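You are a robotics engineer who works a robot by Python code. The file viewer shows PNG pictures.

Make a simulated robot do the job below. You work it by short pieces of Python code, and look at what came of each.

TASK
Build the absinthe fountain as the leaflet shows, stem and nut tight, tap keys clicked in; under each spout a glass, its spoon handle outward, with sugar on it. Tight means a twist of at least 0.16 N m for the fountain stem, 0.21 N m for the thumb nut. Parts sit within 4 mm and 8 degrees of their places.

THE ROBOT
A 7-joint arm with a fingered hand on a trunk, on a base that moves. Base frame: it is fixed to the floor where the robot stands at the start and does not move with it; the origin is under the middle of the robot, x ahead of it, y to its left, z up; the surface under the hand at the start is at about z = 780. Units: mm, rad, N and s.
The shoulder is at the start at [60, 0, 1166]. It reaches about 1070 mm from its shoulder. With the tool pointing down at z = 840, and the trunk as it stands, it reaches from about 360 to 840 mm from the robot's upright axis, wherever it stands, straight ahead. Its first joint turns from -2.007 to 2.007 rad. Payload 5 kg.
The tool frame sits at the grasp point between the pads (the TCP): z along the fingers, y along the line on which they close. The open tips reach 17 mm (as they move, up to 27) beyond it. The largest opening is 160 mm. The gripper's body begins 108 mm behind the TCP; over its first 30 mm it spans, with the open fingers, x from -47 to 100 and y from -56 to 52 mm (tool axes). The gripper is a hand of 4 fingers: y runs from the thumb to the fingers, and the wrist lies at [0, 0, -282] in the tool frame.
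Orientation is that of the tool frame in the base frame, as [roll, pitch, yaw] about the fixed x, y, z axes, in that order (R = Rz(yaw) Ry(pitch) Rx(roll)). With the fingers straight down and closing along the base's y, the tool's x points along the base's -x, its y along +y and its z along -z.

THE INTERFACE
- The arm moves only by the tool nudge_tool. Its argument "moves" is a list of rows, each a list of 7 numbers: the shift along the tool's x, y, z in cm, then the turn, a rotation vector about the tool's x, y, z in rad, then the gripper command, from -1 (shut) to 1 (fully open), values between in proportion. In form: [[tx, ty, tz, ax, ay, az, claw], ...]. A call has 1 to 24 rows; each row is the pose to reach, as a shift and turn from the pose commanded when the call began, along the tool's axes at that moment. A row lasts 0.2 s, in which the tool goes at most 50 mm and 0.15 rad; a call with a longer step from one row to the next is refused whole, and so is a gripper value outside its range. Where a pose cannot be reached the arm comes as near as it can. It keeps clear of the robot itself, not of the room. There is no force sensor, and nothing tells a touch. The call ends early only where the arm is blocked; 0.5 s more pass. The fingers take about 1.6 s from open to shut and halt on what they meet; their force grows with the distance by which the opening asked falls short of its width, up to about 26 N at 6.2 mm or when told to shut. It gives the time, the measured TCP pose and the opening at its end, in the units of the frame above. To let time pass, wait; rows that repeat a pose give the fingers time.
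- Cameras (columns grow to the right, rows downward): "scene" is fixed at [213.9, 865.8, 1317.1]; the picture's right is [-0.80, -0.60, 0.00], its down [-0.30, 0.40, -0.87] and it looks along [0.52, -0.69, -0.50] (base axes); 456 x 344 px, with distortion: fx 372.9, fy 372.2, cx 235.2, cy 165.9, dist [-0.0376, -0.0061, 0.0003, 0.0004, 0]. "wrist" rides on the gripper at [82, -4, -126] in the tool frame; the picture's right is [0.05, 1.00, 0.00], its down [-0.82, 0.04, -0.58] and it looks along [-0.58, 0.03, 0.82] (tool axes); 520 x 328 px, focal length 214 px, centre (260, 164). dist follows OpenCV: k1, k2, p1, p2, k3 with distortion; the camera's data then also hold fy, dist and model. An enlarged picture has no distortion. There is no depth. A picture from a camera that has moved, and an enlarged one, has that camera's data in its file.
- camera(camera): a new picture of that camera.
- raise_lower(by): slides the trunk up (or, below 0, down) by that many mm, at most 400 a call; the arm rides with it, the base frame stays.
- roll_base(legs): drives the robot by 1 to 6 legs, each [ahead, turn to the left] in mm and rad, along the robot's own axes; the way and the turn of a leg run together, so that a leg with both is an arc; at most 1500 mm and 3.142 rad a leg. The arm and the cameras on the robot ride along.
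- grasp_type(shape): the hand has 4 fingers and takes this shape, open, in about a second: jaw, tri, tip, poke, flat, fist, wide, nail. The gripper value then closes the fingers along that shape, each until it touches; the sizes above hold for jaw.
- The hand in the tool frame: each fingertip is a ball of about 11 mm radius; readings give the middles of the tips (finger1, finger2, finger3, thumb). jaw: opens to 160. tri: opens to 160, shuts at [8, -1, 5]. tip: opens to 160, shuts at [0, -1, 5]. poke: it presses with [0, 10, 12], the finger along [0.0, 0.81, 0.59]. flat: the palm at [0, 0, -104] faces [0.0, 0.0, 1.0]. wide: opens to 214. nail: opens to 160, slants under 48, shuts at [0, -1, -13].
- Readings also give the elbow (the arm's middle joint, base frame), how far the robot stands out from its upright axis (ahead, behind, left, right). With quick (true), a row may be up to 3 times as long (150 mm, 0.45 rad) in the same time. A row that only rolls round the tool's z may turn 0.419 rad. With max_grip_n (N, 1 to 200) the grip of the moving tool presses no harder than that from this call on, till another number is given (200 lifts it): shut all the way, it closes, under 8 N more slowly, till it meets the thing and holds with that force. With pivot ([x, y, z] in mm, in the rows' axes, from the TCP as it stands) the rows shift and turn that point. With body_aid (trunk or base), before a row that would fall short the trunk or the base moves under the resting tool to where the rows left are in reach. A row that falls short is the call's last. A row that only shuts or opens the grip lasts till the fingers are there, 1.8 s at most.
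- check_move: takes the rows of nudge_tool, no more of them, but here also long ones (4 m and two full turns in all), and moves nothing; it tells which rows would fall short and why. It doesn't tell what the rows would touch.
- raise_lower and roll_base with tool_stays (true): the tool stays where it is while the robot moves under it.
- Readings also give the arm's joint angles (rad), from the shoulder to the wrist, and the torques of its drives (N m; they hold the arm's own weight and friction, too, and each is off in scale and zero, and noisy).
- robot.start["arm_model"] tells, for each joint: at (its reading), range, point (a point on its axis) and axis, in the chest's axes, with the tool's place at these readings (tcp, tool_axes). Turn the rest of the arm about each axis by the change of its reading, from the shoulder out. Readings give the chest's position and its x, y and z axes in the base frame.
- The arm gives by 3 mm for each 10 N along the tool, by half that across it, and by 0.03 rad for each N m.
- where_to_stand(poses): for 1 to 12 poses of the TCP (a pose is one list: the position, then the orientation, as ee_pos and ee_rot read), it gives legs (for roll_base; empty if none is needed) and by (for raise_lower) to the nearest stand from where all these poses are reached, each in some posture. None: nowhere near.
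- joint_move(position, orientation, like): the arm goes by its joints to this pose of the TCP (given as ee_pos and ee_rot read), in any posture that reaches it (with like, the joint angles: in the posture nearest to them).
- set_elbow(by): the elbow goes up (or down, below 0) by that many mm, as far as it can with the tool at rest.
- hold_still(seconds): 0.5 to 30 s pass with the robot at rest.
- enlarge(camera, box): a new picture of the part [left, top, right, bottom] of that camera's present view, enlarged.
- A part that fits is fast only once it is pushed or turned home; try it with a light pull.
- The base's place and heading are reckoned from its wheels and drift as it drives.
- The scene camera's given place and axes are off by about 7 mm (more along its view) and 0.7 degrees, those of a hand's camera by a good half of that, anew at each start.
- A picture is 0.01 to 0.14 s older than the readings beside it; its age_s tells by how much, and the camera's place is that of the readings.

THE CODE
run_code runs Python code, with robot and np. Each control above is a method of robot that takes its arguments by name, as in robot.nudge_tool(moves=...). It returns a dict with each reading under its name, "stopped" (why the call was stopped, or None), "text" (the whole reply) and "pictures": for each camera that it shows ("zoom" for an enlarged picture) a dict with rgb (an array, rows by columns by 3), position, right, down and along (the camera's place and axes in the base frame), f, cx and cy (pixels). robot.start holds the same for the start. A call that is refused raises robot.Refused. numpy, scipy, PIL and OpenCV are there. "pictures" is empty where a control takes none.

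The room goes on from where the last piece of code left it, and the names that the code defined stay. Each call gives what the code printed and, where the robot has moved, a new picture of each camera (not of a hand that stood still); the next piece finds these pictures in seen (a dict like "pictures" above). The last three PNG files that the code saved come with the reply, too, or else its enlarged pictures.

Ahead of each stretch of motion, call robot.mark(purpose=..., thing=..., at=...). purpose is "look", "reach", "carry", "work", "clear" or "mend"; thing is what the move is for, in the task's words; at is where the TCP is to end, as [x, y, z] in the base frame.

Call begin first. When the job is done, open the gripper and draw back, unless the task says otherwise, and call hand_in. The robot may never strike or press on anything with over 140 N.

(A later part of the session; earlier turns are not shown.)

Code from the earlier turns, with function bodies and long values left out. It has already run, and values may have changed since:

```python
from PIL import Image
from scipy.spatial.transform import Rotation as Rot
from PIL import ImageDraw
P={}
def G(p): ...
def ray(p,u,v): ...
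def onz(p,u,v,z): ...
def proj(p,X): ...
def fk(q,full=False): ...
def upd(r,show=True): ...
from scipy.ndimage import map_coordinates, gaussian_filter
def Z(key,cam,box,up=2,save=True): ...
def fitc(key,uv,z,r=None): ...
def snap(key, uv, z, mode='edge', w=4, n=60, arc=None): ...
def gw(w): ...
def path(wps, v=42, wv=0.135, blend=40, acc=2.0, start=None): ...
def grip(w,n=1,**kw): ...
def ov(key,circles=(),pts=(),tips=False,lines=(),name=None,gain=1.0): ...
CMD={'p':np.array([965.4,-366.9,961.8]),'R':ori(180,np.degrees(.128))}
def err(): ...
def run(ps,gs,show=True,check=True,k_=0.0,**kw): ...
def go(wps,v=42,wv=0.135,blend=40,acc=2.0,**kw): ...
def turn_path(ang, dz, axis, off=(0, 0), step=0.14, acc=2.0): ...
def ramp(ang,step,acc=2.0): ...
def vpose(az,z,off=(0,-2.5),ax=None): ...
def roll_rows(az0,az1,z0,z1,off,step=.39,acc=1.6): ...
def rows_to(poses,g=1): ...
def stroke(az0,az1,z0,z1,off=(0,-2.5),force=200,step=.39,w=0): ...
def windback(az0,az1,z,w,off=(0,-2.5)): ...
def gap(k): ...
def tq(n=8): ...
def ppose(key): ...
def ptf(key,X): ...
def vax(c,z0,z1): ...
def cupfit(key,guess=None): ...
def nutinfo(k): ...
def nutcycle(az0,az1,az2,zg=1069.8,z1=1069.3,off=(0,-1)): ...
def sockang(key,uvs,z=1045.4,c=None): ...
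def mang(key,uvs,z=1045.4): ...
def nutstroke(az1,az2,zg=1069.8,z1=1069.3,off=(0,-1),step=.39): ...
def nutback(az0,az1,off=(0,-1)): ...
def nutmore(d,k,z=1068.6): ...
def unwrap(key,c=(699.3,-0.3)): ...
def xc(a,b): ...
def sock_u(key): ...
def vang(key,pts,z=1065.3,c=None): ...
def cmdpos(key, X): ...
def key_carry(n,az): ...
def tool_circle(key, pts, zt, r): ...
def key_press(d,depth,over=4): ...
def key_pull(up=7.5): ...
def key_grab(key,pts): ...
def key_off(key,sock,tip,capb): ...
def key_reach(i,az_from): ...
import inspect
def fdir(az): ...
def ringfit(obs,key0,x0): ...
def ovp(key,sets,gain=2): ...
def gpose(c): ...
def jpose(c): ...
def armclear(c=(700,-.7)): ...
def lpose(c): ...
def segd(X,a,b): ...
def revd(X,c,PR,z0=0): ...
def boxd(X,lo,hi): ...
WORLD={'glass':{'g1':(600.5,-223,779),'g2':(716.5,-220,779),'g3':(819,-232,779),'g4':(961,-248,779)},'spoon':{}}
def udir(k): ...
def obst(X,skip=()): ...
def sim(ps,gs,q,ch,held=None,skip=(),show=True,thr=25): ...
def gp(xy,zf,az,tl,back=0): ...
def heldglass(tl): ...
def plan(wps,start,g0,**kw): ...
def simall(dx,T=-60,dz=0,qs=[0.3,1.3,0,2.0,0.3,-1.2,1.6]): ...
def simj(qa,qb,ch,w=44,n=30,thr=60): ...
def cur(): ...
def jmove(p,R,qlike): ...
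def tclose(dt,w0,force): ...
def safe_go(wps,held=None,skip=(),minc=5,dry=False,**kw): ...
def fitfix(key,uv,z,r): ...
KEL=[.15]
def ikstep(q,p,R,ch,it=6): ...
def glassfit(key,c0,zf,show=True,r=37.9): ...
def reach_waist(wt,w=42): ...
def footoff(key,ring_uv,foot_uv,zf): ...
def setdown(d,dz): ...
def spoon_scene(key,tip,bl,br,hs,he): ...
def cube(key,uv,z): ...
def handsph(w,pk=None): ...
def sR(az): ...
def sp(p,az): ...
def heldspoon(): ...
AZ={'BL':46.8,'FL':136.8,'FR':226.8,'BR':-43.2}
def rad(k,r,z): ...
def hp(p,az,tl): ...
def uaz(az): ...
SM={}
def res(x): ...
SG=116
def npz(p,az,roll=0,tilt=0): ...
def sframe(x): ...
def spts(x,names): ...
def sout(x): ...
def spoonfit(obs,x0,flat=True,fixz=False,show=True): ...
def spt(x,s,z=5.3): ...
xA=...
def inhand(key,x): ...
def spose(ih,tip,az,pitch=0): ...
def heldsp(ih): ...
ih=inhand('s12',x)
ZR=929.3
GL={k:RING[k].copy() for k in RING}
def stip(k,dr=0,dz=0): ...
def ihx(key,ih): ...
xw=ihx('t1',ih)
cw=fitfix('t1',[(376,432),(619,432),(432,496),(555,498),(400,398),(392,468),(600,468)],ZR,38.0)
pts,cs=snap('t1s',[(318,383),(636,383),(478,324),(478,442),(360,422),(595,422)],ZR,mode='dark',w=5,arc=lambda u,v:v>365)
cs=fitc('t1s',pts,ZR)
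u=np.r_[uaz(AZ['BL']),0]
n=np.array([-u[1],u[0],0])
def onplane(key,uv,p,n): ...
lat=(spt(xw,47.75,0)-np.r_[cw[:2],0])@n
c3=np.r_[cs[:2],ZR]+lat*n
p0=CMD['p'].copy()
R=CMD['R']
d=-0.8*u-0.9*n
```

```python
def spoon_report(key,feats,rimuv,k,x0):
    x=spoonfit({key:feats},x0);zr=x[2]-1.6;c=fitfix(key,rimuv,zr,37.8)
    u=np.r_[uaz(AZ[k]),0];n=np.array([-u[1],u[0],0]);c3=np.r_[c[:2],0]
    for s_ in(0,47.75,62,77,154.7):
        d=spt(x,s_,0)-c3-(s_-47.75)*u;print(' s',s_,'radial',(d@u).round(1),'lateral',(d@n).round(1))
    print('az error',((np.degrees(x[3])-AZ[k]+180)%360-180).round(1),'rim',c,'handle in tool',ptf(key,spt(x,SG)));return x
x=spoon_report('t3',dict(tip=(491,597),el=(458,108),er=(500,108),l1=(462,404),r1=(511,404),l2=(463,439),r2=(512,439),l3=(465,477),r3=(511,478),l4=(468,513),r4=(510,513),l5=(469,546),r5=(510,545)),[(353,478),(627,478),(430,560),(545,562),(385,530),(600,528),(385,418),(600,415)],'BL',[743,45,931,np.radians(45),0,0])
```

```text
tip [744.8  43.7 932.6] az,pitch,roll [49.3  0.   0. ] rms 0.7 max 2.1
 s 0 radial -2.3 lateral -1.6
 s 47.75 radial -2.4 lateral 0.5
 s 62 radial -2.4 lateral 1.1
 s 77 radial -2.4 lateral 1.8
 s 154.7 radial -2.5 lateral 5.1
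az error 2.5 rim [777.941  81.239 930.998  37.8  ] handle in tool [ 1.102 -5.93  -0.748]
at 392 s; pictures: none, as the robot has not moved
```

```python
u=np.r_[uaz(AZ['BL']),0];n=np.array([-u[1],u[0],0]);c3=np.r_[cs[:2],ZR]
print('radial by scene',[(onplane('t3s',uv,c3+l*n,n)-c3)@u-(s_-47.75) for uv,s_,l in(((809,293),0,-1.6),((35,320),154.7,5.1))])
WORLD['spoon']['BL']=(stip('BL'),stip('BL',154,5))
p0=CMD['p'].copy();R=CMD['R']
run([(p0+R@[0,-2.5,0],R),(p0+R@[0,-3.5,-4],R)],[gw(17)]*2)
tipB=np.array([689.3,508.3]);azB=181.3
pB=np.array([*(tipB+SG*uaz(azB)),799.7]);robot.mark(purpose='reach',thing='spoon',at=npz(pB,azB)[0].tolist())
wps=[(p0+R@[4,-3.5,-45],R,17),(*hp([775,225,985],72,0),12),(*hp([665,370,960],128,0),11),(*npz(pB+[2,-4,60],azB-3),11),(*npz(pB+[0,0,21],azB),11)]
safe_go(wps,skip=('rack',),v=45,wv=0.14,blend=35)
Z('u1','wrist',[190,55,330,235]);ov('u1',gain=1.5)
```

```text
radial by scene [np.float64(0.7087495841585891), np.float64(0.41327072668033793)]
t 393.3 stop None pos [821.  129.7 940.1] rot [3.131, -0.024, 0.817] w 16.2 
 q [-0.456, 1.155, -0.461, 1.241, 0.318, 0.99, 0.351] tq [-0.4, -31.15, -5.74, -8.75, -0.04, -0.09, 0.16] 
 tips [[29.4, 125.0, -14.9], [-0.1, 19.3, -11.6], [-29.6, 121.6, -12.3], [-0.5, -21.1, -14.5]] elbow [490.9, 143.7, 1447.2] chest [94.0, -1.8, 1326.1] base [91.9, -4.9, 0.0] out [857.0, 302.0, 345.0, 345.0]
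 err [0.  0.5 0.5] [-4. -2.  1.]
rows 20 ikerr 0.0 limit margin [1.14 1.29 2.11 1.11 2.48 1.83 2.19] min|j6| 0.79 maxdq 0.08 
  qend [-0.82  1.33  0.11  1.14 -0.38  0.79 -0.82] elbow [ 414.  282. 1381.] 
  near {'spBL/hand': (4, 0), 'table/hand': (20, 19), 'BL/hand': (23, 0)}
t 397.7 stop None pos [574.  508.9 817. ] rot [-3.138, 0.002, -3.118] w 12.4 
 q [-0.853, 1.326, 0.049, 1.145, -0.283, 0.784, -0.869] tq [0.63, -31.55, 0.36, -8.42, 0.08, -0.12, 0.13] 
 tips [[29.1, 121.6, -12.2], [0.1, 16.4, -11.9], [-29.8, 125.0, -14.5], [0.1, -20.0, -13.6]] elbow [402.0, 291.5, 1380.8] chest [93.4, -1.5, 1326.5] base [91.9, -4.9, 0.0] out [546.0, 302.0, 650.0, 345.0]
 err [0.7 0.7 0.3] [-4. -2.  1.]
at 398 s; pictures: scene, wrist, u1.png
```

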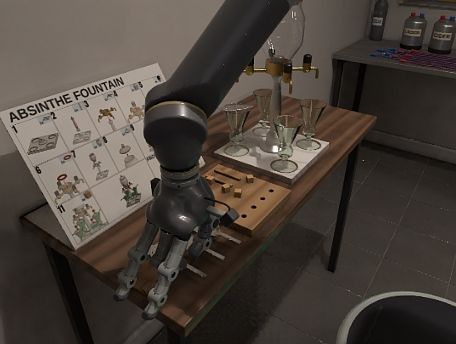

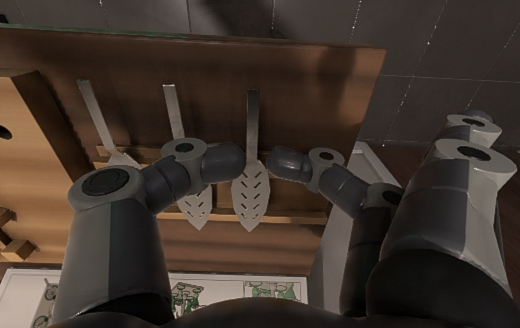

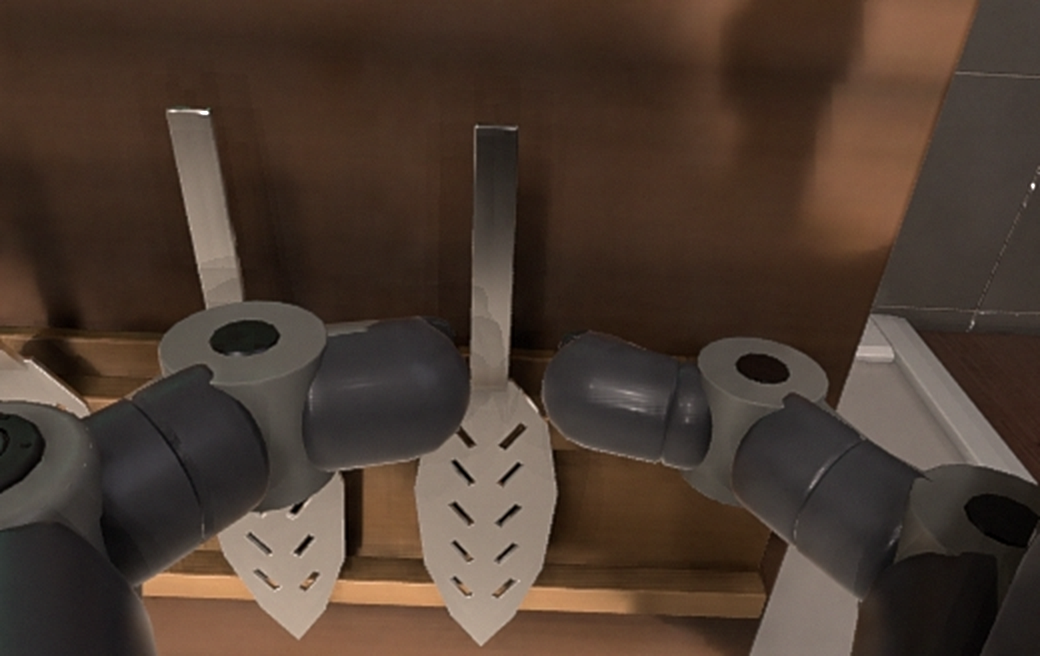

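```python
xB=spoonfit({'u1':dict(tip=(481,646),el=(475,125),er=(518,126),r1=(513,436),l2=(463,471),r2=(511,472),l3=(462,513),r3=(508,514),l4=(461,551),r4=(505,552),l5=(461,586),r5=(503,587),wl=(415,492),wr=(557,494))},[*tipB,794.4,np.radians(azB),0,0])
pt=ptf('u1',spt(xB,SG));print('pinch in tool',pt)
def sink(pt,w=11,zt=-3.8):
    p0=CMD['p'].copy();R=CMD['R'];d=R@(pt-np.array([0,-1.6,zt]))
    run([(p0+d*np.array([min(1,2*k),min(1,2*k),k]),R) for k in(.2,.5,.8,.95,1)],[gw(w)]*5)
sink(pt)
Z('u2','wrist',[190,55,330,255]);ov('u2',gain=1.5)
```

```text
tip [689.8 509.4 795.6] az,pitch,roll [181.7   0.    0. ] rms 0.9 max 3.2
pinch in tool [-0.917 -3.97  16.299]
t 398.9 stop None pos [575.6 506.4 796.9] rot [-3.139, 0.0, -3.12] w 12.4 
 q [-0.85, 1.368, 0.049, 1.114, -0.281, 0.77, -0.867] tq [-0.17, -32.01, 0.08, -8.36, 0.12, -0.07, 0.16] 
 tips [[29.1, 121.6, -12.2], [0.1, 16.4, -11.9], [-29.8, 125.0, -14.5], [0.1, -20.0, -13.6]] elbow [408.2, 293.4, 1366.1] chest [93.9, -1.5, 1326.4] base [91.9, -4.9, 0.0] out [548.0, 302.0, 647.0, 345.0]
 err [1.4 0.6 0.3] [-3. -0. -1.]
at 399 s; pictures: scene, wrist, u2.png
```

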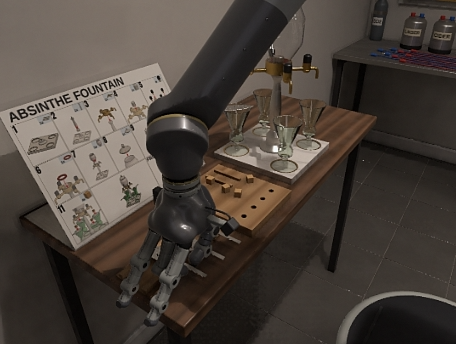

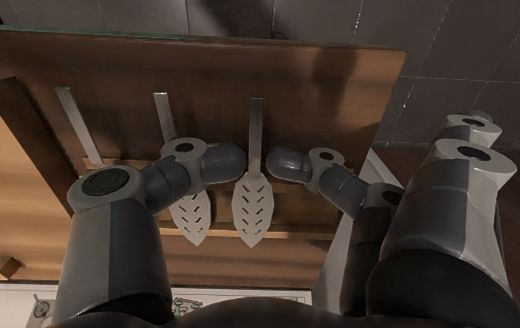

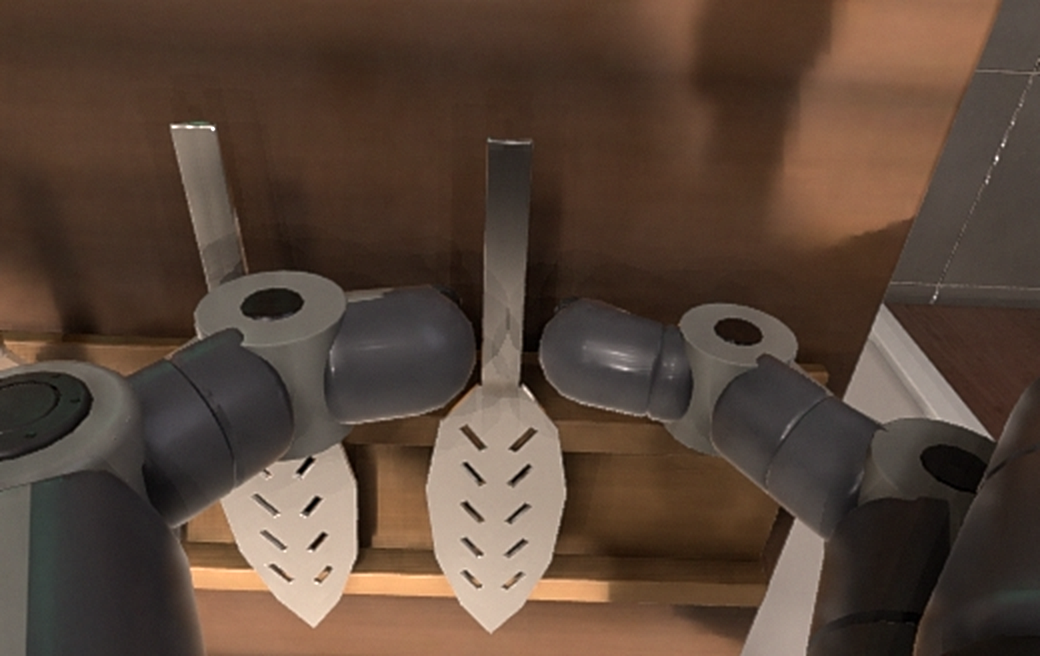

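```python
SM['end']=np.array([154.7,0,6.1]);SM['h']=np.array([146,0,6.1])
def autospoon(key,x0,flat=True,names=None,useend=True):
    p=G(key);im=p['rgb'].astype(float);x=np.array(x0,float);gs_=gaussian_filter(im,(1,1,0))
    names=names or [a+str(i) for i in range(1,6) for a in 'lr']
    for it in range(4):
        t,Rs=sframe(x);f={}
        for k in names:
            a,b=np.meshgrid(np.linspace(-6,6,41),np.linspace(-5.2,5.2,37));Q=proj(key,(SM[k]+np.c_[a.ravel(),b.ravel(),0*a.ravel()])@Rs.T+t)
            if Q[:,1].max()>im.shape[0]-2: continue
            v=np.stack([map_coordinates(im[...,c],[Q[:,1],Q[:,0]],order=1) for c in range(3)],1)
            A=np.c_[np.ones(a.size),a.ravel(),b.ravel()];m=np.ones(a.size,bool);bg=np.median(v,0)[None]
            for _ in range(2):
                dd=np.abs(v-bg).sum(1);m=dd<np.percentile(dd,60);bg=A@np.linalg.lstsq(A[m],v[m],rcond=None)[0]
            w=(np.abs(v-bg).sum(1)>0.12*bg.sum(1))
            if .04<w.mean()<.4: f[k]=tuple(Q[w].mean(0))
        if useend:
            def prof1(P3):
                Q=proj(key,P3@Rs.T+t);v=np.stack([map_coordinates(gs_[...,c],[Q[:,1],Q[:,0]],order=1) for c in range(3)],1);return Q,gaussian_filter(np.linalg.norm(np.gradient(v,axis=0),axis=1),1.5)
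            ys=np.linspace(-9,9,145);Q,g_=prof1(np.c_[np.full(145,146.),ys,np.full(145,6.1)]);sc=np.sqrt(g_[:-64]*g_[64:]);i=sc.argmax();yc=ys[i+32]
            ss=np.linspace(149,161,97);Q,g_=prof1(np.c_[ss,np.full(97,yc),np.full(97,6.1)]);j=np.where(g_>.45*g_.max())[0];j=j[-1]
            while j>0 and g_[j-1]>g_[j]: j-=1
            f['end']=tuple(Q[j])
        x=spoonfit({key:f},x,flat=flat,show=it==3)
    print(' n',len(f),'pinch in tool',ptf(key,spt(x,SG)));return x
for k,x0 in(('s8',xA),('u1',xB)): autospoon(k,x0)
xB=autospoon('u2',xB);ovp('u2',[sout(xB)],1.5)
_=autospoon('s12',ihx('s12',ih),flat=False)
```

```text
tip [687.4 562.4 794.9] az,pitch,roll [181.2   0.    0. ] rms 0.7 max 1.5
 n 11 pinch in tool [ 0.256 -2.282 16.304]
tip [689.6 509.4 796. ] az,pitch,roll [181.7   0.    0. ] rms 0.7 max 1.4
 n 10 pinch in tool [-0.718 -4.006 15.916]
tip [689.5 508.3 796. ] az,pitch,roll [181.6   0.    0. ] rms 0.7 max 1.8
 n 11 pinch in tool [ 0.353 -1.655 -3.779]
tip [688.8 563.4 813.2] az,pitch,roll [-178.7    1.4    1.8] rms 1.1 max 4.0
 n 11 pinch in tool [ 0.669 -1.948 -0.041]
at 399 s; pictures: u2.png
```

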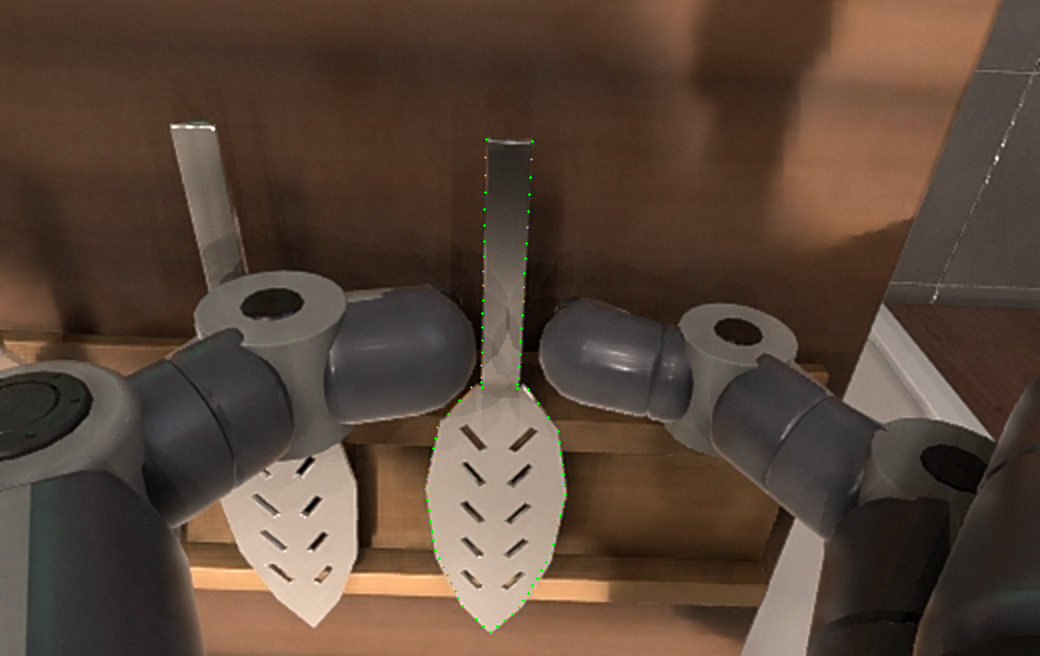

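```python
def grab_lift(key,x,to):
    grip(0,max_grip_n=15);p0=CMD['p'].copy();R=CMD['R']
    robot.mark(purpose='carry',thing='spoon',at=to)
    run([(p0+[0,0,z],R) for z in(2,7,14,21,25)],[-1]*5)
    Z(key,'wrist',[190,60,330,265]);x=autospoon(key,ihx(key,ih),flat=False);ovp(key,[sout(x)],1.5);return x
x=grab_lift('u3',xB,spose(ih,stip('BR'),AZ['BR'])[0].tolist());ihB=inhand('u3',x)
Z('u4','wrist',[235,125,285,175]);ov('u4',gain=2.5)
```

```text
t 400.0 stop None pos [576.  505.1 796.4] rot [-3.139, 0.002, -3.12] w 0.0 
 q [-0.848, 1.367, 0.049, 1.115, -0.281, 0.768, -0.867] tq [-0.62, -31.03, -0.13, -8.71, -0.09, -0.02, 0.14] 
 tips [[30.0, 117.9, -8.9], [0.0, 9.8, -12.4], [-30.3, 121.6, -12.1], [-0.2, -13.2, -13.9]] elbow [410.2, 291.7, 1366.9] chest [93.8, -1.6, 1326.4] base [91.9, -4.9, 0.0] out [548.0, 302.0, 643.0, 345.0]
t 401.4 stop None pos [574.5 506.3 821.5] rot [-3.14, 0.002, -3.12] w 0.0 
 q [-0.848, 1.309, 0.051, 1.166, -0.283, 0.777, -0.867] tq [0.16, -31.38, 0.85, -9.01, 0.04, 0.07, 0.17] 
 tips [[29.4, 118.4, -10.0], [0.7, 9.3, -12.2], [-30.3, 114.1, -5.7], [-0.2, -13.2, -13.9]] elbow [407.1, 286.8, 1388.1] chest [93.8, -1.5, 1326.4] base [91.9, -4.9, 0.0] out [547.0, 302.0, 640.0, 345.0]
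 err [ 0.3  0.5 -0.1] [-2. -2. -1.]
tip [688.9 508.9 818.6] az,pitch,roll [-177.6    0.3   -0.1] rms 0.7 max 2.2
 n 11 pinch in tool [ 1.057 -1.992 -1.268]
at 401 s; pictures: scene, wrist, u3.png, u4.png
```

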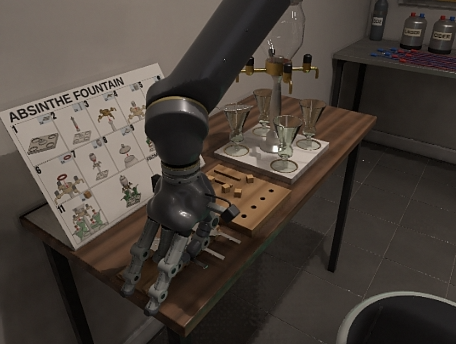

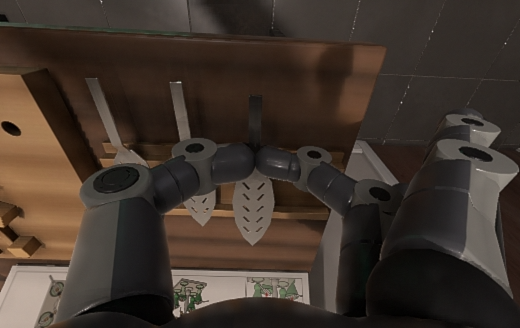

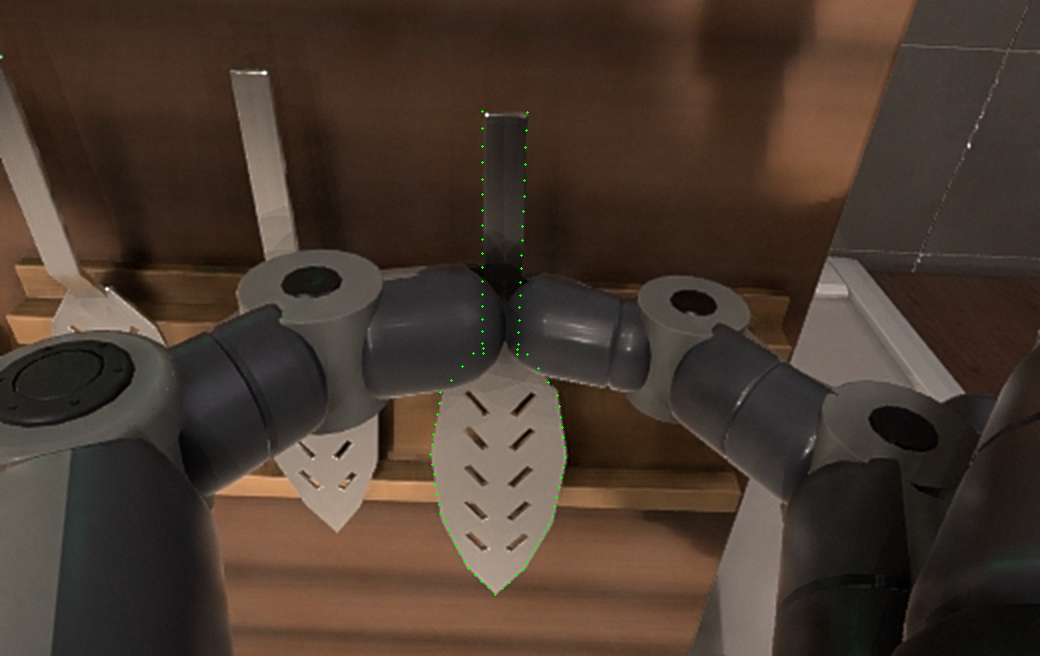

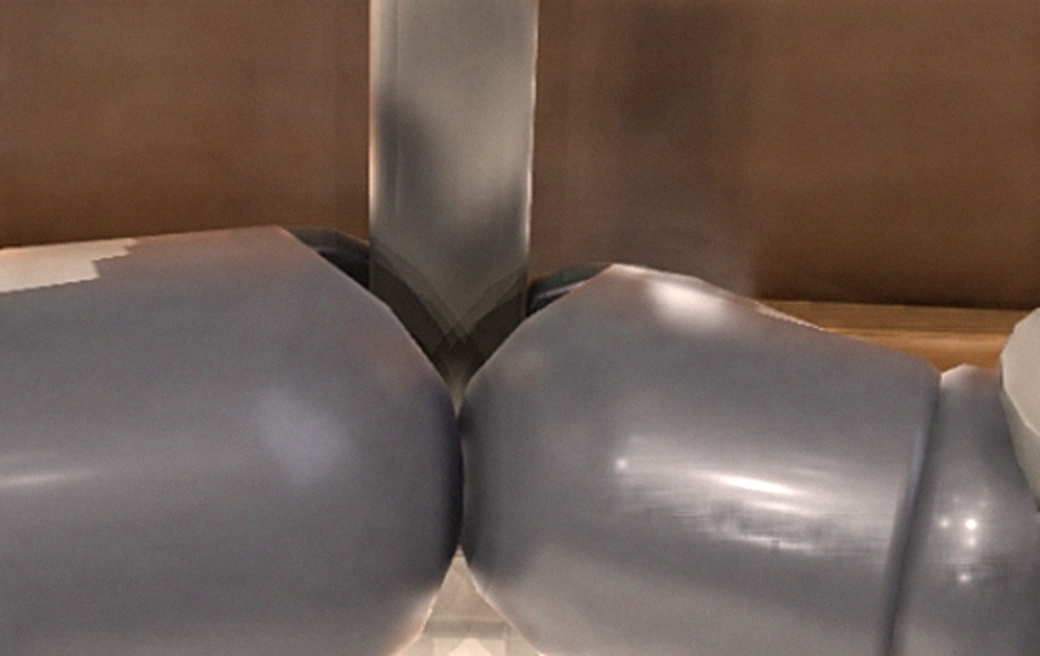

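```python
ih=ihB;p0=CMD['p'].copy();R=CMD['R']
wps=[(p0+[5,-12,70],R,None),(*hp([680,345,978],122,0),None),(*hp([800,195,985],64,0),None),(*hp([875,80,985],26,0),None),(*hp([880,-45,982],-14,0),None),(*spose(ih,stip('BR',0,22),AZ['BR']),None)]
for kel in(0.0,0.01):
    KEL[0]=kel;safe_go(wps,heldsp(ih),('rack',),dry=True,v=38,wv=0.135,blend=40,acc=2.5)
ps,gs=path(wps,start=(CMD['p'],CMD['R']),v=38,wv=0.135,blend=40,acc=2.5);q,ch=cur();sim(ps,gs,q,ch,heldsp(ih),('rack',),thr=60)
print(robot.check_move(moves=rows_to(ps[::2]+ps[-1:],gs[::2]+gs[-1:]))['text'])
```

```text
rows 34 ikerr 0.0 limit margin [1.11 1.27 1.79 0.93 2.3  1.56 1.62] min|j6| 0.78 maxdq 0.09 
  qend [-0.23  1.25 -0.77  1.19  0.56  1.21  1.38] elbow [ 527.   58. 1420.] 
  near {'tapBL/held': (14, 19), 'fountain/arm': (17, 31), 'BR/held': (21, 33)}
every row is in reach
fingertips at the last pose, as now bent (base frame): [[945.0, -34.0, 995.0], [877.0, 58.0, 997.0], [887.0, -51.0, 991.0], [869.0, 78.0, 999.0]]
rows 34 ikerr 0.0 limit margin [1.11 1.27 2.13 0.93 2.58 1.63 1.39] min|j6| 0.78 maxdq 0.1 
  qend [-0.06  1.14 -0.42  1.19  0.21  1.06  1.61] elbow [ 521.    3. 1454.] 
  near {'tapBL/held': (14, 19), 'BR/held': (21, 33)}
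every row is in reach
fingertips at the last pose, as now bent (base frame): [[945.0, -34.0, 995.0], [877.0, 58.0, 997.0], [887.0, -51.0, 991.0], [869.0, 78.0, 999.0]]
rows 34 ikerr 0.0 limit margin [1.11 1.27 2.13 0.93 2.58 1.63 1.39] min|j6| 0.78 maxdq 0.1 
  qend [-0.06  1.14 -0.42  1.19  0.21  1.06  1.61] elbow [ 521.    3. 1454.] 
  near {'tapBL/held': (14, 19), 'BR/held': (21, 33), 'BR/hand': (25, 33), 'spBL/hand': (27, 19), 'fountain/arm': (29, 28), 'table/hand': (32, 0), 'tapBR/hand': (32, 30), 'leaflet/hand': (34, 18), 'tapBR/held': (34, 30), 'spBL/held': (40, 19), 'wall/hand': (40, 27), 'fountain/held': (41, 30), 'table/held': (44, 0), 'fountain/hand': (48, 31), 'BL/held': (49, 17), 'BL/hand': (54, 21), 'tapBL/hand': (59, 23)}
every row is in reach
fingertips at the last pose, as now bent (base frame): [[766.0, -229.0, 967.0], [822.0, -130.0, 969.0], [727.0, -184.0, 963.0], [837.0, -114.0, 971.0]]
at 401 s; pictures: scene, wrist
```

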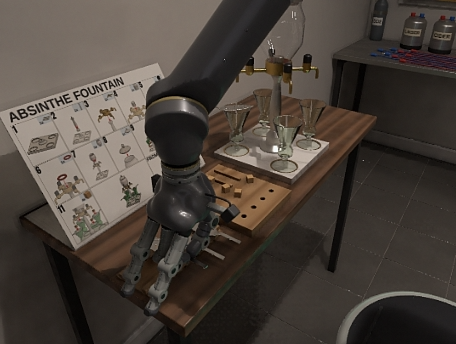

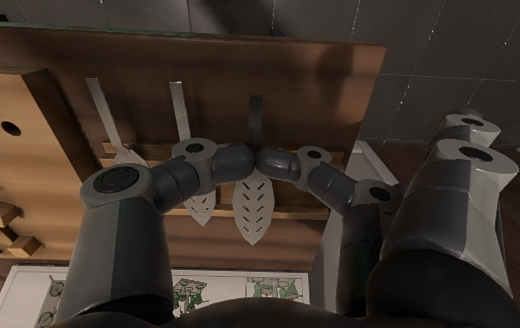

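```python
q,ch=cur();_,_,pts,axs=fk(q,True);W=pts[5]+ch;ax=axs[4];el=pts[3]+ch
Z('arm','scene',[110,0,310,200]);im=Image.fromarray(np.clip(P['arm']['rgb']*1.8,0,255).astype(np.uint8));d=ImageDraw.Draw(im);p=P['arm']
for t in(0,60,120,180,240,300):
    X=W-ax*t;u_,v_=proj(p,X);rr=(64 if t==0 else 42)*p['f']/((X-p['position'])@p['along']);d.ellipse([u_-rr,v_-rr,u_+rr,v_+rr],outline=(0,255,0))
im.save('arm.png')
src=inspect.getsource(sim).replace("A=[el+(w-el)*t for t in np.linspace(0,1,12)]","A=[el]+[w-_ax[4]*t for t in np.linspace(370,0,11)]").replace("_,_,pts,_=fk(q,True)","_,_,pts,_ax=fk(q,True)").replace("np.linspace(65,45,12)","[68,55,50]+[45]*9")
exec(src)
ps2,gs2=path(wps+[(*spose(ih,stip('BR',0,0),AZ['BR']),None)],start=(CMD['p'],CMD['R']),v=38,wv=0.135,blend=40,acc=2.5)
for kel in(-0.004,0,0.01): KEL[0]=kel;sim(ps2,gs2,q,ch,heldsp(ih),('rack','BR'),thr=45)
KEL[0]=0
```

```text
rows 34 ikerr 0.0 limit margin [1.11 1.27 1.56 0.93 2.07 1.49 1.74] min|j6| 0.78 maxdq 0.08 
  qend [-0.32  1.4  -1.    1.17  0.79  1.33  1.26] elbow [ 530.   87. 1370.] 
  near {'fountain/arm': (-2, 33), 'tapBL/held': (14, 19), 'spBL/hand': (27, 19), 'tapBR/hand': (30, 33), 'table/hand': (32, 0), 'leaflet/hand': (34, 18), 'tapBR/held': (34, 30), 'wall/hand': (39, 26), 'spBL/held': (40, 19), 'fountain/held': (41, 30), 'table/held': (44, 0)}
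rows 34 ikerr 0.0 limit margin [1.11 1.27 1.8  0.93 2.28 1.56 1.61] min|j6| 0.78 maxdq 0.09 
  qend [-0.22  1.29 -0.76  1.17  0.58  1.18  1.39] elbow [ 530.   56. 1406.] 
  near {'tapBL/held': (14, 19), 'fountain/arm': (18, 33), 'spBL/hand': (27, 19), 'tapBR/hand': (30, 33), 'table/hand': (32, 0), 'leaflet/hand': (34, 18), 'tapBR/held': (34, 30), 'wall/hand': (39, 26), 'spBL/held': (40, 19), 'fountain/held': (41, 30), 'table/held': (44, 0)}
rows 34 ikerr 0.0 limit margin [1.11 1.27 2.12 0.93 2.58 1.63 1.38] min|j6| 0.78 maxdq 0.1 
  qend [-0.05  1.18 -0.41  1.17  0.22  1.03  1.62] elbow [ 526.    1. 1440.] 
  near {'tapBL/held': (14, 19), 'spBL/hand': (27, 19), 'tapBR/hand': (30, 33), 'table/hand': (32, 0), 'leaflet/hand': (34, 18), 'tapBR/held': (34, 30), 'wall/hand': (39, 26), 'spBL/held': (40, 19), 'fountain/held': (41, 30), 'table/held': (44, 0), 'fountain/arm': (44, 33)}
at 401 s; pictures: arm.png
```

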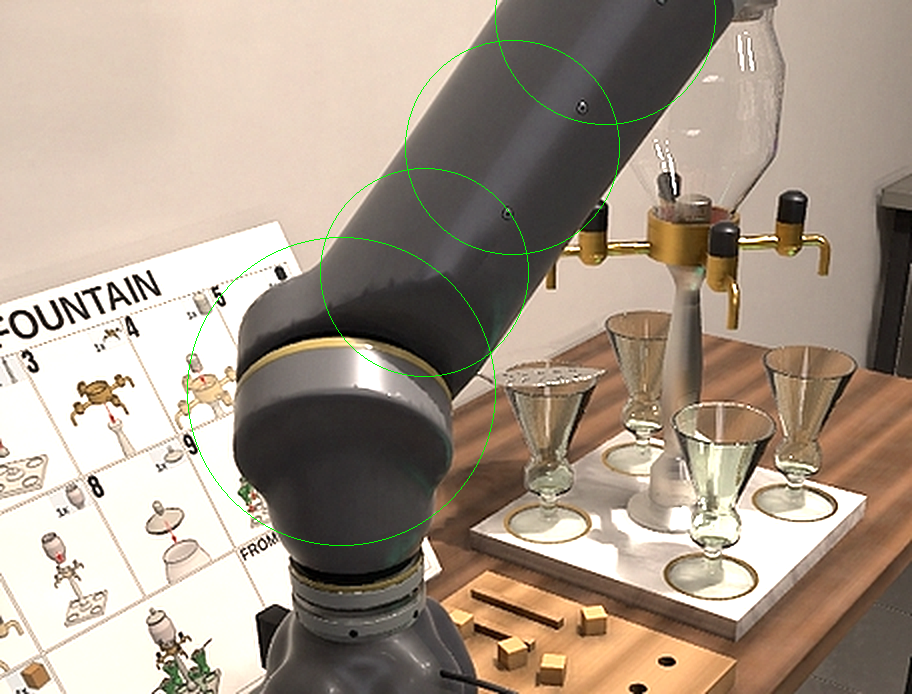

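```python
wps=[(p0+[5,-12,70],R,None),(*hp([680,345,975],122,0),None),(*hp([800,195,979],64,0),None),(*hp([868,92,978],30,0),None)]
safe_go(wps,heldsp(ih),('rack',),v=38,wv=0.135,blend=40,acc=2.5)
wps2=[(*hp([884,15,977],5,0),None),(*hp([876,-55,974],-17,0),None),(*spose(ih,stip('BR',0,20),AZ['BR']),None)]
ps2,gs2=path(wps2+[(*spose(ih,stip('BR',0,0),AZ['BR']),None)],start=(CMD['p'],CMD['R']),v=36,wv=0.12,blend=30,acc=2.5);q,ch=cur()
for kel in(-0.004,0): KEL[0]=kel;sim(ps2,gs2,q,ch,heldsp(ih),('rack','BR'),thr=45)
```

```text
rows 24 ikerr 0.0 limit margin [1.11 1.27 2.02 0.96 2.58 1.62 2.12] min|j6| 0.78 maxdq 0.08 
  qend [-0.38  1.23 -0.54  0.99  0.25  1.24  0.57] elbow [ 510.  119. 1425.] 
  near {'tapBL/held': (20, 19), 'spBL/hand': (21, 20)}
t 406.6 stop None pos [868.2  91.5 978.5] rot [-3.14, -0.001, 0.523] w 0.0 
 q [-0.377, 1.223, -0.541, 0.997, 0.25, 1.243, 0.56] tq [-1.89, -32.57, -6.04, -9.48, 0.22, -0.16, 0.09] 
 tips [[29.4, 118.4, -10.0], [0.7, 9.3, -12.2], [-30.3, 114.1, -5.7], [-0.2, -13.2, -13.9]] elbow [510.3, 118.0, 1425.6] chest [94.5, -0.7, 1324.8] base [91.9, -4.9, 0.0] out [877.0, 302.0, 345.0, 345.0]
 err [ 0.2 -0.5  0.5] [ 2. -0. -1.]
rows 14 ikerr 0.0 limit margin [1.58 1.34 1.63 0.91 2.12 1.53 1.71] min|j6| 1.25 maxdq 0.07 
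  qend [-0.3   1.37 -0.94  1.18  0.74  1.29  1.29] elbow [ 531.   81. 1380.] 
  near {'fountain/arm': (3, 13), 'tapBR/hand': (30, 13), 'tapBL/held': (31, 0), 'wall/hand': (37, 5), 'tapBR/held': (37, 9), 'spBL/held': (41, 0), 'BL/held': (42, 1), 'fountain/held': (42, 11), 'spBL/hand': (44, 0)}
rows 14 ikerr 0.0 limit margin [1.58 1.42 1.8  0.91 2.28 1.56 1.61] min|j6| 1.18 maxdq 0.08 
  qend [-0.22  1.29 -0.76  1.18  0.58  1.18  1.39] elbow [ 530.   56. 1406.] 
  near {'fountain/arm': (18, 13), 'tapBR/hand': (30, 13), 'tapBL/held': (31, 0), 'wall/hand': (37, 5), 'tapBR/held': (37, 9), 'spBL/held': (41, 0), 'BL/held': (42, 1), 'fountain/held': (42, 11), 'spBL/hand': (44, 0)}
at 407 s; pictures: scene, wrist
```

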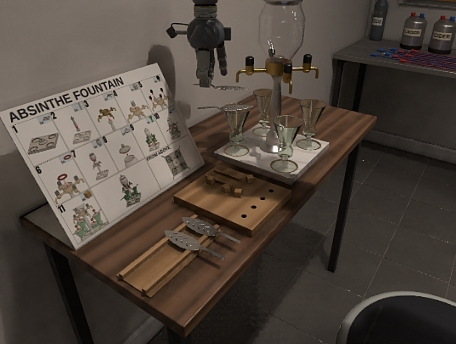

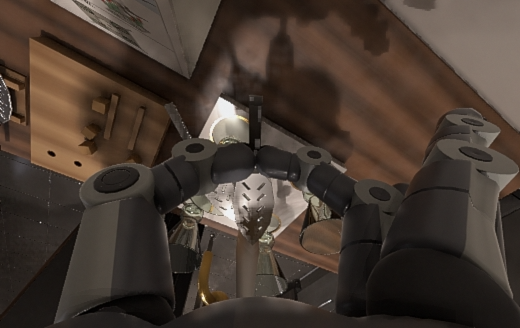

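```python
KEL[0]=0
r=upd(robot.set_elbow(by=30));print(err())
q,ch=cur();sim(ps2,gs2,q,ch,heldsp(ih),('rack','BR'),thr=60)
```

```text
t 407.6 stop None pos [868.7  91.2 978.9] rot [3.141, -0.001, 0.523] w 0.0 
 q [-0.271, 1.176, -0.304, 0.998, 0.009, 1.185, 0.693] tq [-0.24, -33.34, -4.09, -11.0, 0.06, 0.02, 0.09] 
 tips [[29.4, 118.4, -10.0], [0.7, 9.3, -12.2], [-30.3, 114.1, -5.7], [-0.2, -13.2, -13.9]] elbow [516.7, 86.3, 1434.8] chest [94.4, -1.7, 1324.3] base [91.9, -4.9, 0.0] out [877.0, 302.0, 345.0, 345.0]
(array([ 0.7, -0.8,  0.9]), array([-0., -1., -1.]))
rows 14 ikerr 0.0 limit margin [1.68 1.48 2.03 0.91 2.51 1.63 1.47] min|j6| 1.07 maxdq 0.08 
  qend [-0.12  1.21 -0.54  1.18  0.36  1.07  1.54] elbow [ 528.   21. 1430.] 
  near {'tapBR/hand': (30, 13), 'tapBL/held': (31, 0), 'fountain/arm': (35, 13), 'wall/hand': (37, 5), 'tapBR/held': (37, 9), 'spBL/held': (41, 0), 'BL/held': (42, 1), 'fountain/held': (42, 11), 'spBL/hand': (44, 0), 'fountain/hand': (49, 11), 'BL/hand': (54, 1)}
at 408 s; pictures: scene, wrist
```

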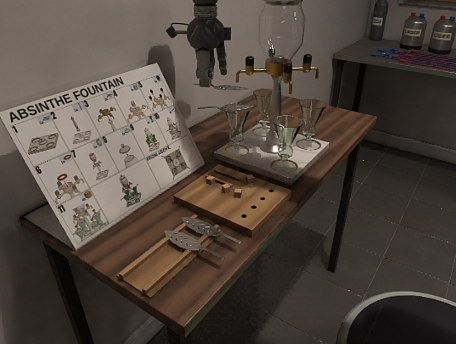

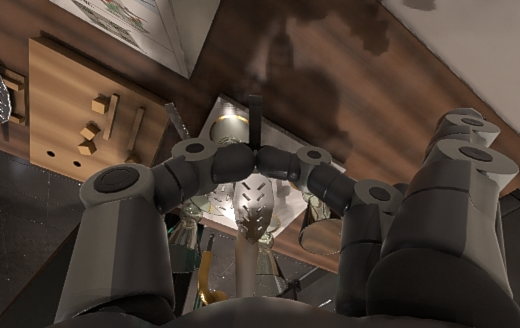

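```python
go(wps2,v=36,wv=0.12,blend=30,acc=2.5)
Z('u5','wrist',[190,60,330,265]);ov('u5',gain=1.6);Z('u5s','scene',[235,65,301,115]);ov('u5s',gain=1.6)
```

```text
t 410.8 stop None pos [ 828.4 -125.   955.1] rot [-3.138, -0.004, -0.771] w 0.0 
 q [-0.119, 1.171, -0.543, 1.194, 0.337, 1.094, 1.529] tq [-0.09, -30.97, -6.02, -9.06, -0.19, 0.11, 0.17] 
 tips [[29.4, 118.4, -10.0], [0.7, 9.3, -12.2], [-30.3, 114.1, -5.7], [-0.2, -13.2, -13.9]] elbow [521.8, 23.7, 1442.1] chest [94.3, -1.5, 1324.4] base [91.9, -4.9, 0.0] out [821.0, 302.0, 345.0, 345.0]
 err [ 0.2 -1.7  0.2] [ 1. -2.  5.]
at 411 s; pictures: scene, wrist, u5.png, u5s.png
```

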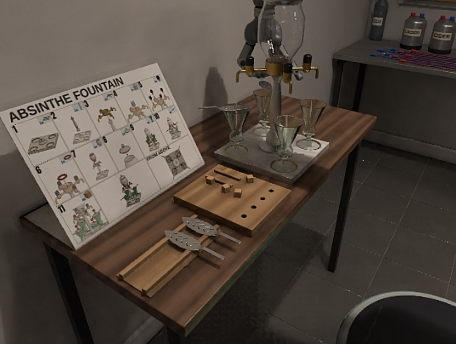

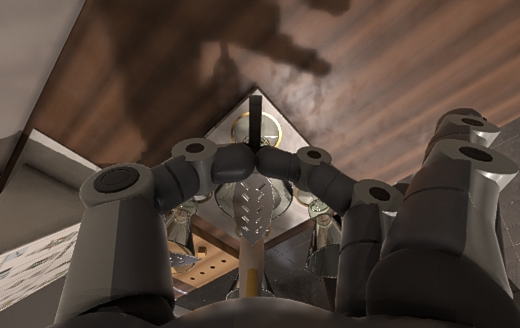

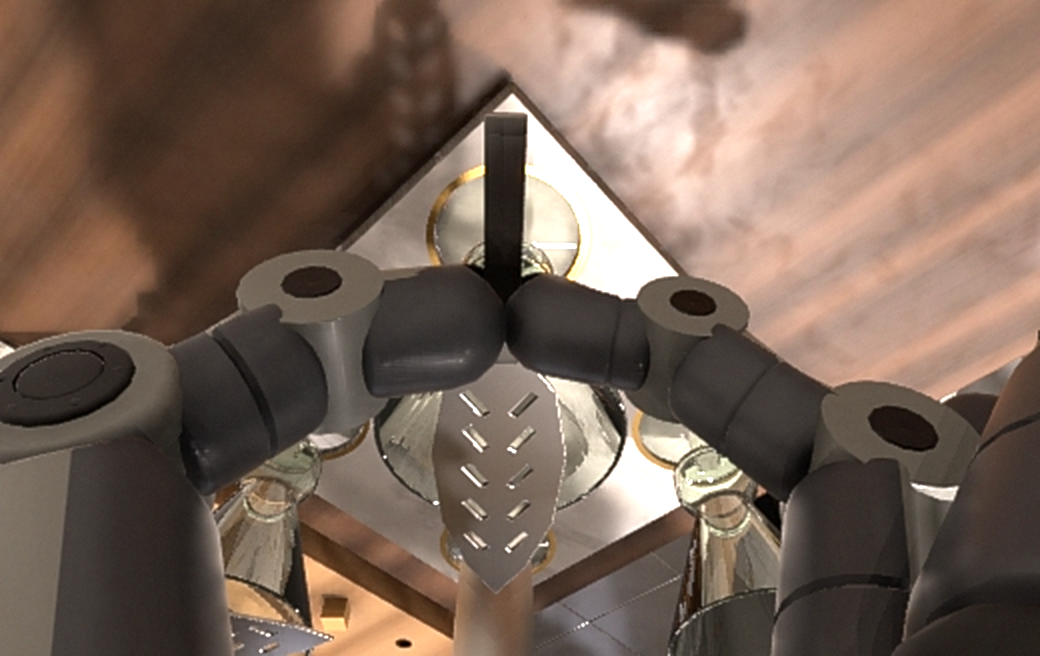

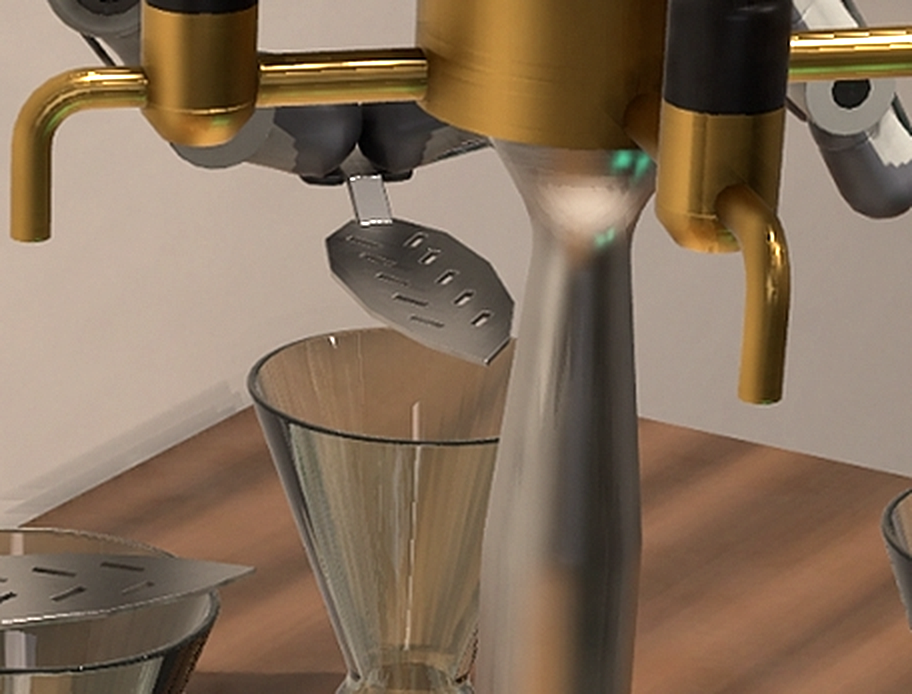

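```python
import inspect
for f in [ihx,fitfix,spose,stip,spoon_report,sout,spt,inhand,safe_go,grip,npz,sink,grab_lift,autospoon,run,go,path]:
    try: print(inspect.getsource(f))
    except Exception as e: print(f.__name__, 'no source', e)
print(ih, CMD)
```

```text
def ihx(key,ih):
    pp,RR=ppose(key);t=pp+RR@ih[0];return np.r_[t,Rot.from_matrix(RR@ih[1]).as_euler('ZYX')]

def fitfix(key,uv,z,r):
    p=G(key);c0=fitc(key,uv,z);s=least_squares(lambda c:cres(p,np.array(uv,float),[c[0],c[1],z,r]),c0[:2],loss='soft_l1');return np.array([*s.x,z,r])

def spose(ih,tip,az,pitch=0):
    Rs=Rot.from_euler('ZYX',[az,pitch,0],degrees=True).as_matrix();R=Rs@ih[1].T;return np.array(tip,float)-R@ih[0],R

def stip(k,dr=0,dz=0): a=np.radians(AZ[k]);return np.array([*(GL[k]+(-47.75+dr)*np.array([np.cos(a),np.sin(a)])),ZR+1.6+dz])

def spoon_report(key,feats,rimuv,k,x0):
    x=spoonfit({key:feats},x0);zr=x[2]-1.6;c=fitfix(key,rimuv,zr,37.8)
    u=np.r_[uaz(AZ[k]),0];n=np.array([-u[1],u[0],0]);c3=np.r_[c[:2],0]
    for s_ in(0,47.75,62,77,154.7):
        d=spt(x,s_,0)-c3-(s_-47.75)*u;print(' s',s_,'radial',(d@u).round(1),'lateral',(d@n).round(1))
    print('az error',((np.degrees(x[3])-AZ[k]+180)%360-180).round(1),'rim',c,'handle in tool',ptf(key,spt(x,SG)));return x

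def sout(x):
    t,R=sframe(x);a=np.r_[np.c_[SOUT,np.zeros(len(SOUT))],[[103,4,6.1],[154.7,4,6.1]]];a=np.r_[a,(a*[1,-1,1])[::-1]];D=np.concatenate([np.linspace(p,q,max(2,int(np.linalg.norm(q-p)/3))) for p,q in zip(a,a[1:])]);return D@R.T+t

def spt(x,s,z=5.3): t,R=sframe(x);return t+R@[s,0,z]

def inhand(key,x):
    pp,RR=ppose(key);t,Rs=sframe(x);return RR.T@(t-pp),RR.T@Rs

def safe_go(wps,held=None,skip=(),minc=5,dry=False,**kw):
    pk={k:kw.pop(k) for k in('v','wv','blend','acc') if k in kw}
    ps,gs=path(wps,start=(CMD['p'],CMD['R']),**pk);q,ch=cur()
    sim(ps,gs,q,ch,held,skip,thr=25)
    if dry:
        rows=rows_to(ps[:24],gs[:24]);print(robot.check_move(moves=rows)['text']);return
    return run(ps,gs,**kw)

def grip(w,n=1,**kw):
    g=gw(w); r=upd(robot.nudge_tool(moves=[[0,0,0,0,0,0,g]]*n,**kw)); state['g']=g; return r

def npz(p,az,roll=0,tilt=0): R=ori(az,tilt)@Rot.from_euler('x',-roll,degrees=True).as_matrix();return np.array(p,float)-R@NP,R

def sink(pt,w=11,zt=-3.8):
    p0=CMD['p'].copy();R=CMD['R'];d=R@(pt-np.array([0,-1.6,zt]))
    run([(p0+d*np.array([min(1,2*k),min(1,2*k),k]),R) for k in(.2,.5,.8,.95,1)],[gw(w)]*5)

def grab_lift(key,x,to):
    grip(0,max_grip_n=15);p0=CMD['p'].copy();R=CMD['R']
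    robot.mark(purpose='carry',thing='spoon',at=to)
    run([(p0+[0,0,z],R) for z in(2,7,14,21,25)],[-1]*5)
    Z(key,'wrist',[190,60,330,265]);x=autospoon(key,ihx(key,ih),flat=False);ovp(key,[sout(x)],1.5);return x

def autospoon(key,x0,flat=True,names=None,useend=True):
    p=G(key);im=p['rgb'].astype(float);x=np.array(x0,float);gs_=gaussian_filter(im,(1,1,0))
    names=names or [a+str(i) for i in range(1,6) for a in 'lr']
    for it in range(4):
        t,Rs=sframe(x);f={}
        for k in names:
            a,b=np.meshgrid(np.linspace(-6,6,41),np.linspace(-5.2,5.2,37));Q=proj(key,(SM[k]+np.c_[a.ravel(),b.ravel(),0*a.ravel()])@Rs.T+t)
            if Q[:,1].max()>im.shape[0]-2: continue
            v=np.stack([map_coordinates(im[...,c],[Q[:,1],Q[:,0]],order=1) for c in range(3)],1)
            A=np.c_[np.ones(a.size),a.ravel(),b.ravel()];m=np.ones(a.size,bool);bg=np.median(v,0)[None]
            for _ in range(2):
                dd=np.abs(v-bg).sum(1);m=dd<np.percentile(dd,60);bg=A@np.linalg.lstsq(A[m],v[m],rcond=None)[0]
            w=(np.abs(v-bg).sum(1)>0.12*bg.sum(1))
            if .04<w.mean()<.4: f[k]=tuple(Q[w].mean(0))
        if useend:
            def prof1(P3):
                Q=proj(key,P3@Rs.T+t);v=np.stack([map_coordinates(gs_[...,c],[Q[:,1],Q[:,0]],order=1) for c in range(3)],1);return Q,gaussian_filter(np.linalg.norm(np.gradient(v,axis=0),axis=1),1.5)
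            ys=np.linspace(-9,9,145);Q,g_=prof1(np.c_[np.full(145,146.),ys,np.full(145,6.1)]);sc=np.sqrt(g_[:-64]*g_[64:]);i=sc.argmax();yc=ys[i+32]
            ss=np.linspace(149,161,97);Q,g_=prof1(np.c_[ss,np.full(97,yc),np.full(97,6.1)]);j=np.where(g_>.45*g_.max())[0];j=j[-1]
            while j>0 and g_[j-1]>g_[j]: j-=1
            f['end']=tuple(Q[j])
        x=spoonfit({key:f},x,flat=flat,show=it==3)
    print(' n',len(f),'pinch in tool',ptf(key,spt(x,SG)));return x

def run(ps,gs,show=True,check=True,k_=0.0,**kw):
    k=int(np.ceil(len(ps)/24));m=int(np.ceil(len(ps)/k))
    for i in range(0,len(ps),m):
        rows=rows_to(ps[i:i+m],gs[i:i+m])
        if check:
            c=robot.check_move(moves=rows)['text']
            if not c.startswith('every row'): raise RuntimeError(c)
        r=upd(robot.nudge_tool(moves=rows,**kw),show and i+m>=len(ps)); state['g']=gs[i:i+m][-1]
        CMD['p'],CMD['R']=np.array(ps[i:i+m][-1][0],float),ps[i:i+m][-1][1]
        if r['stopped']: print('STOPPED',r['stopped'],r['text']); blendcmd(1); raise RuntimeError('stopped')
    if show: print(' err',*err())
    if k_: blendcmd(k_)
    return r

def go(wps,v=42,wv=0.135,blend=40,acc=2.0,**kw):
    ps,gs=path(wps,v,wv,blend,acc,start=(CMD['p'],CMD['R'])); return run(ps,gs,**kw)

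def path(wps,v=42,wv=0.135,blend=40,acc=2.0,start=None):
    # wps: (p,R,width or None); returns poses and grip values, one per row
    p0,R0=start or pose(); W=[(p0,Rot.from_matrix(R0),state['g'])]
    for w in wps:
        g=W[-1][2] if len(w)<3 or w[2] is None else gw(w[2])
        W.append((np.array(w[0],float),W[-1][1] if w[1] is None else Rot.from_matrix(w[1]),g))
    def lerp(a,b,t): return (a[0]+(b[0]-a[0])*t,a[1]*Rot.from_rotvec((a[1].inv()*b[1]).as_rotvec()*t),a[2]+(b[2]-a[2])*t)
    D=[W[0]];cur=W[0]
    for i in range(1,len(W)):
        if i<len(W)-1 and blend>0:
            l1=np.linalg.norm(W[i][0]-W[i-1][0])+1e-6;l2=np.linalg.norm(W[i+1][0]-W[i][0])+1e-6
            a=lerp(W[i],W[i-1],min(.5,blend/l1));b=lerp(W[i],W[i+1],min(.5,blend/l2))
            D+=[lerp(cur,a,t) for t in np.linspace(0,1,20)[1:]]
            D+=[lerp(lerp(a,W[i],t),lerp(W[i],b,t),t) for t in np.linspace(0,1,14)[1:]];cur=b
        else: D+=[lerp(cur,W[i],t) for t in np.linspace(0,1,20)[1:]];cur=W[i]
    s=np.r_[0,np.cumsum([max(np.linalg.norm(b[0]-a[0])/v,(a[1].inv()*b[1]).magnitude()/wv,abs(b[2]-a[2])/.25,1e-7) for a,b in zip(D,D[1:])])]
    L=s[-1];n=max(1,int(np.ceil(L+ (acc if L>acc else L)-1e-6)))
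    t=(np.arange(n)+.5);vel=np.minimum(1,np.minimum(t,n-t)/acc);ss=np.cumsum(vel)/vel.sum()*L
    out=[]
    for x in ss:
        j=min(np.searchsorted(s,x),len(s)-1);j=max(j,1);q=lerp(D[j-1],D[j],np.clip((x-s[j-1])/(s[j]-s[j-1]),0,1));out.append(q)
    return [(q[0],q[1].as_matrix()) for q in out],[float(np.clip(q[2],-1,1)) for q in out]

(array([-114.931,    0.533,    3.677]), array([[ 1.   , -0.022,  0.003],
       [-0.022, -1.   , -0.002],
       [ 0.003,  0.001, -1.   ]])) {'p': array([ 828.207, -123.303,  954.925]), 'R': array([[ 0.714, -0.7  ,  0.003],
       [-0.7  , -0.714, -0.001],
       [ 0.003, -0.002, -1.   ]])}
at 411 s; pictures: none, as the robot has not moved
```

```python
k='BR'
xw=ihx('u5',ih);print('spoon',xw[:3],np.degrees(xw[3:]))
rim=[(374,435),(626,437),(432,502),(560,508),(400,397)]
c=fitfix('u5',rim,ZR,38);print('rim',c,GL[k])
u=np.r_[uaz(AZ[k]),0];n=np.array([-u[1],u[0],0])
d=spt(xw,47.75,0)-c[:3];print('radial',d@u,'lateral',d@n,'dz',d[2])
print('tip by wrist ray',onz('u5',(497,593),xw[2]) )
cs=fitfix('u5s',[(249,382),(350,329),(290,424),(400,441),(498,441)],ZR,38);print('scene rim',cs)
print('scene tip',onplane('u5s',(488,362),xw[:3],n), onplane('u5s',(488,362),xw[:3],u))
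ov('u5',circles=[c],pts=[],gain=1.3) if False else None
th=np.linspace(0,2*np.pi,80)
ovp('u5',[sout(xw),np.c_[c[0]+38*np.cos(th),c[1]+38*np.sin(th),np.full(80,ZR)]],1.3)
ovp('u5s',[sout(xw),np.c_[cs[0]+38*np.cos(th),cs[1]+38*np.sin(th),np.full(80,ZR)]],1.3)
```

```text
spoon [745.438 -44.708 951.039] [-43.003  -0.176   0.114]
rim [780.41  -77.893 929.3    38.   ] [780.6 -75.9]
radial -0.460926170376255 lateral 0.41583159760134525 dz 21.8852099701038
Traceback (most recent call last):
  File "code232", line 7, in <module>
    print('tip by wrist ray',onz('u5',(497,593),xw[2]) )
                             ~~~^^^^^^^^^^^^^^^^^^^^^^
TypeError: onz() missing 1 required positional argument: 'z'
at 411 s; pictures: none, as the robot has not moved
```

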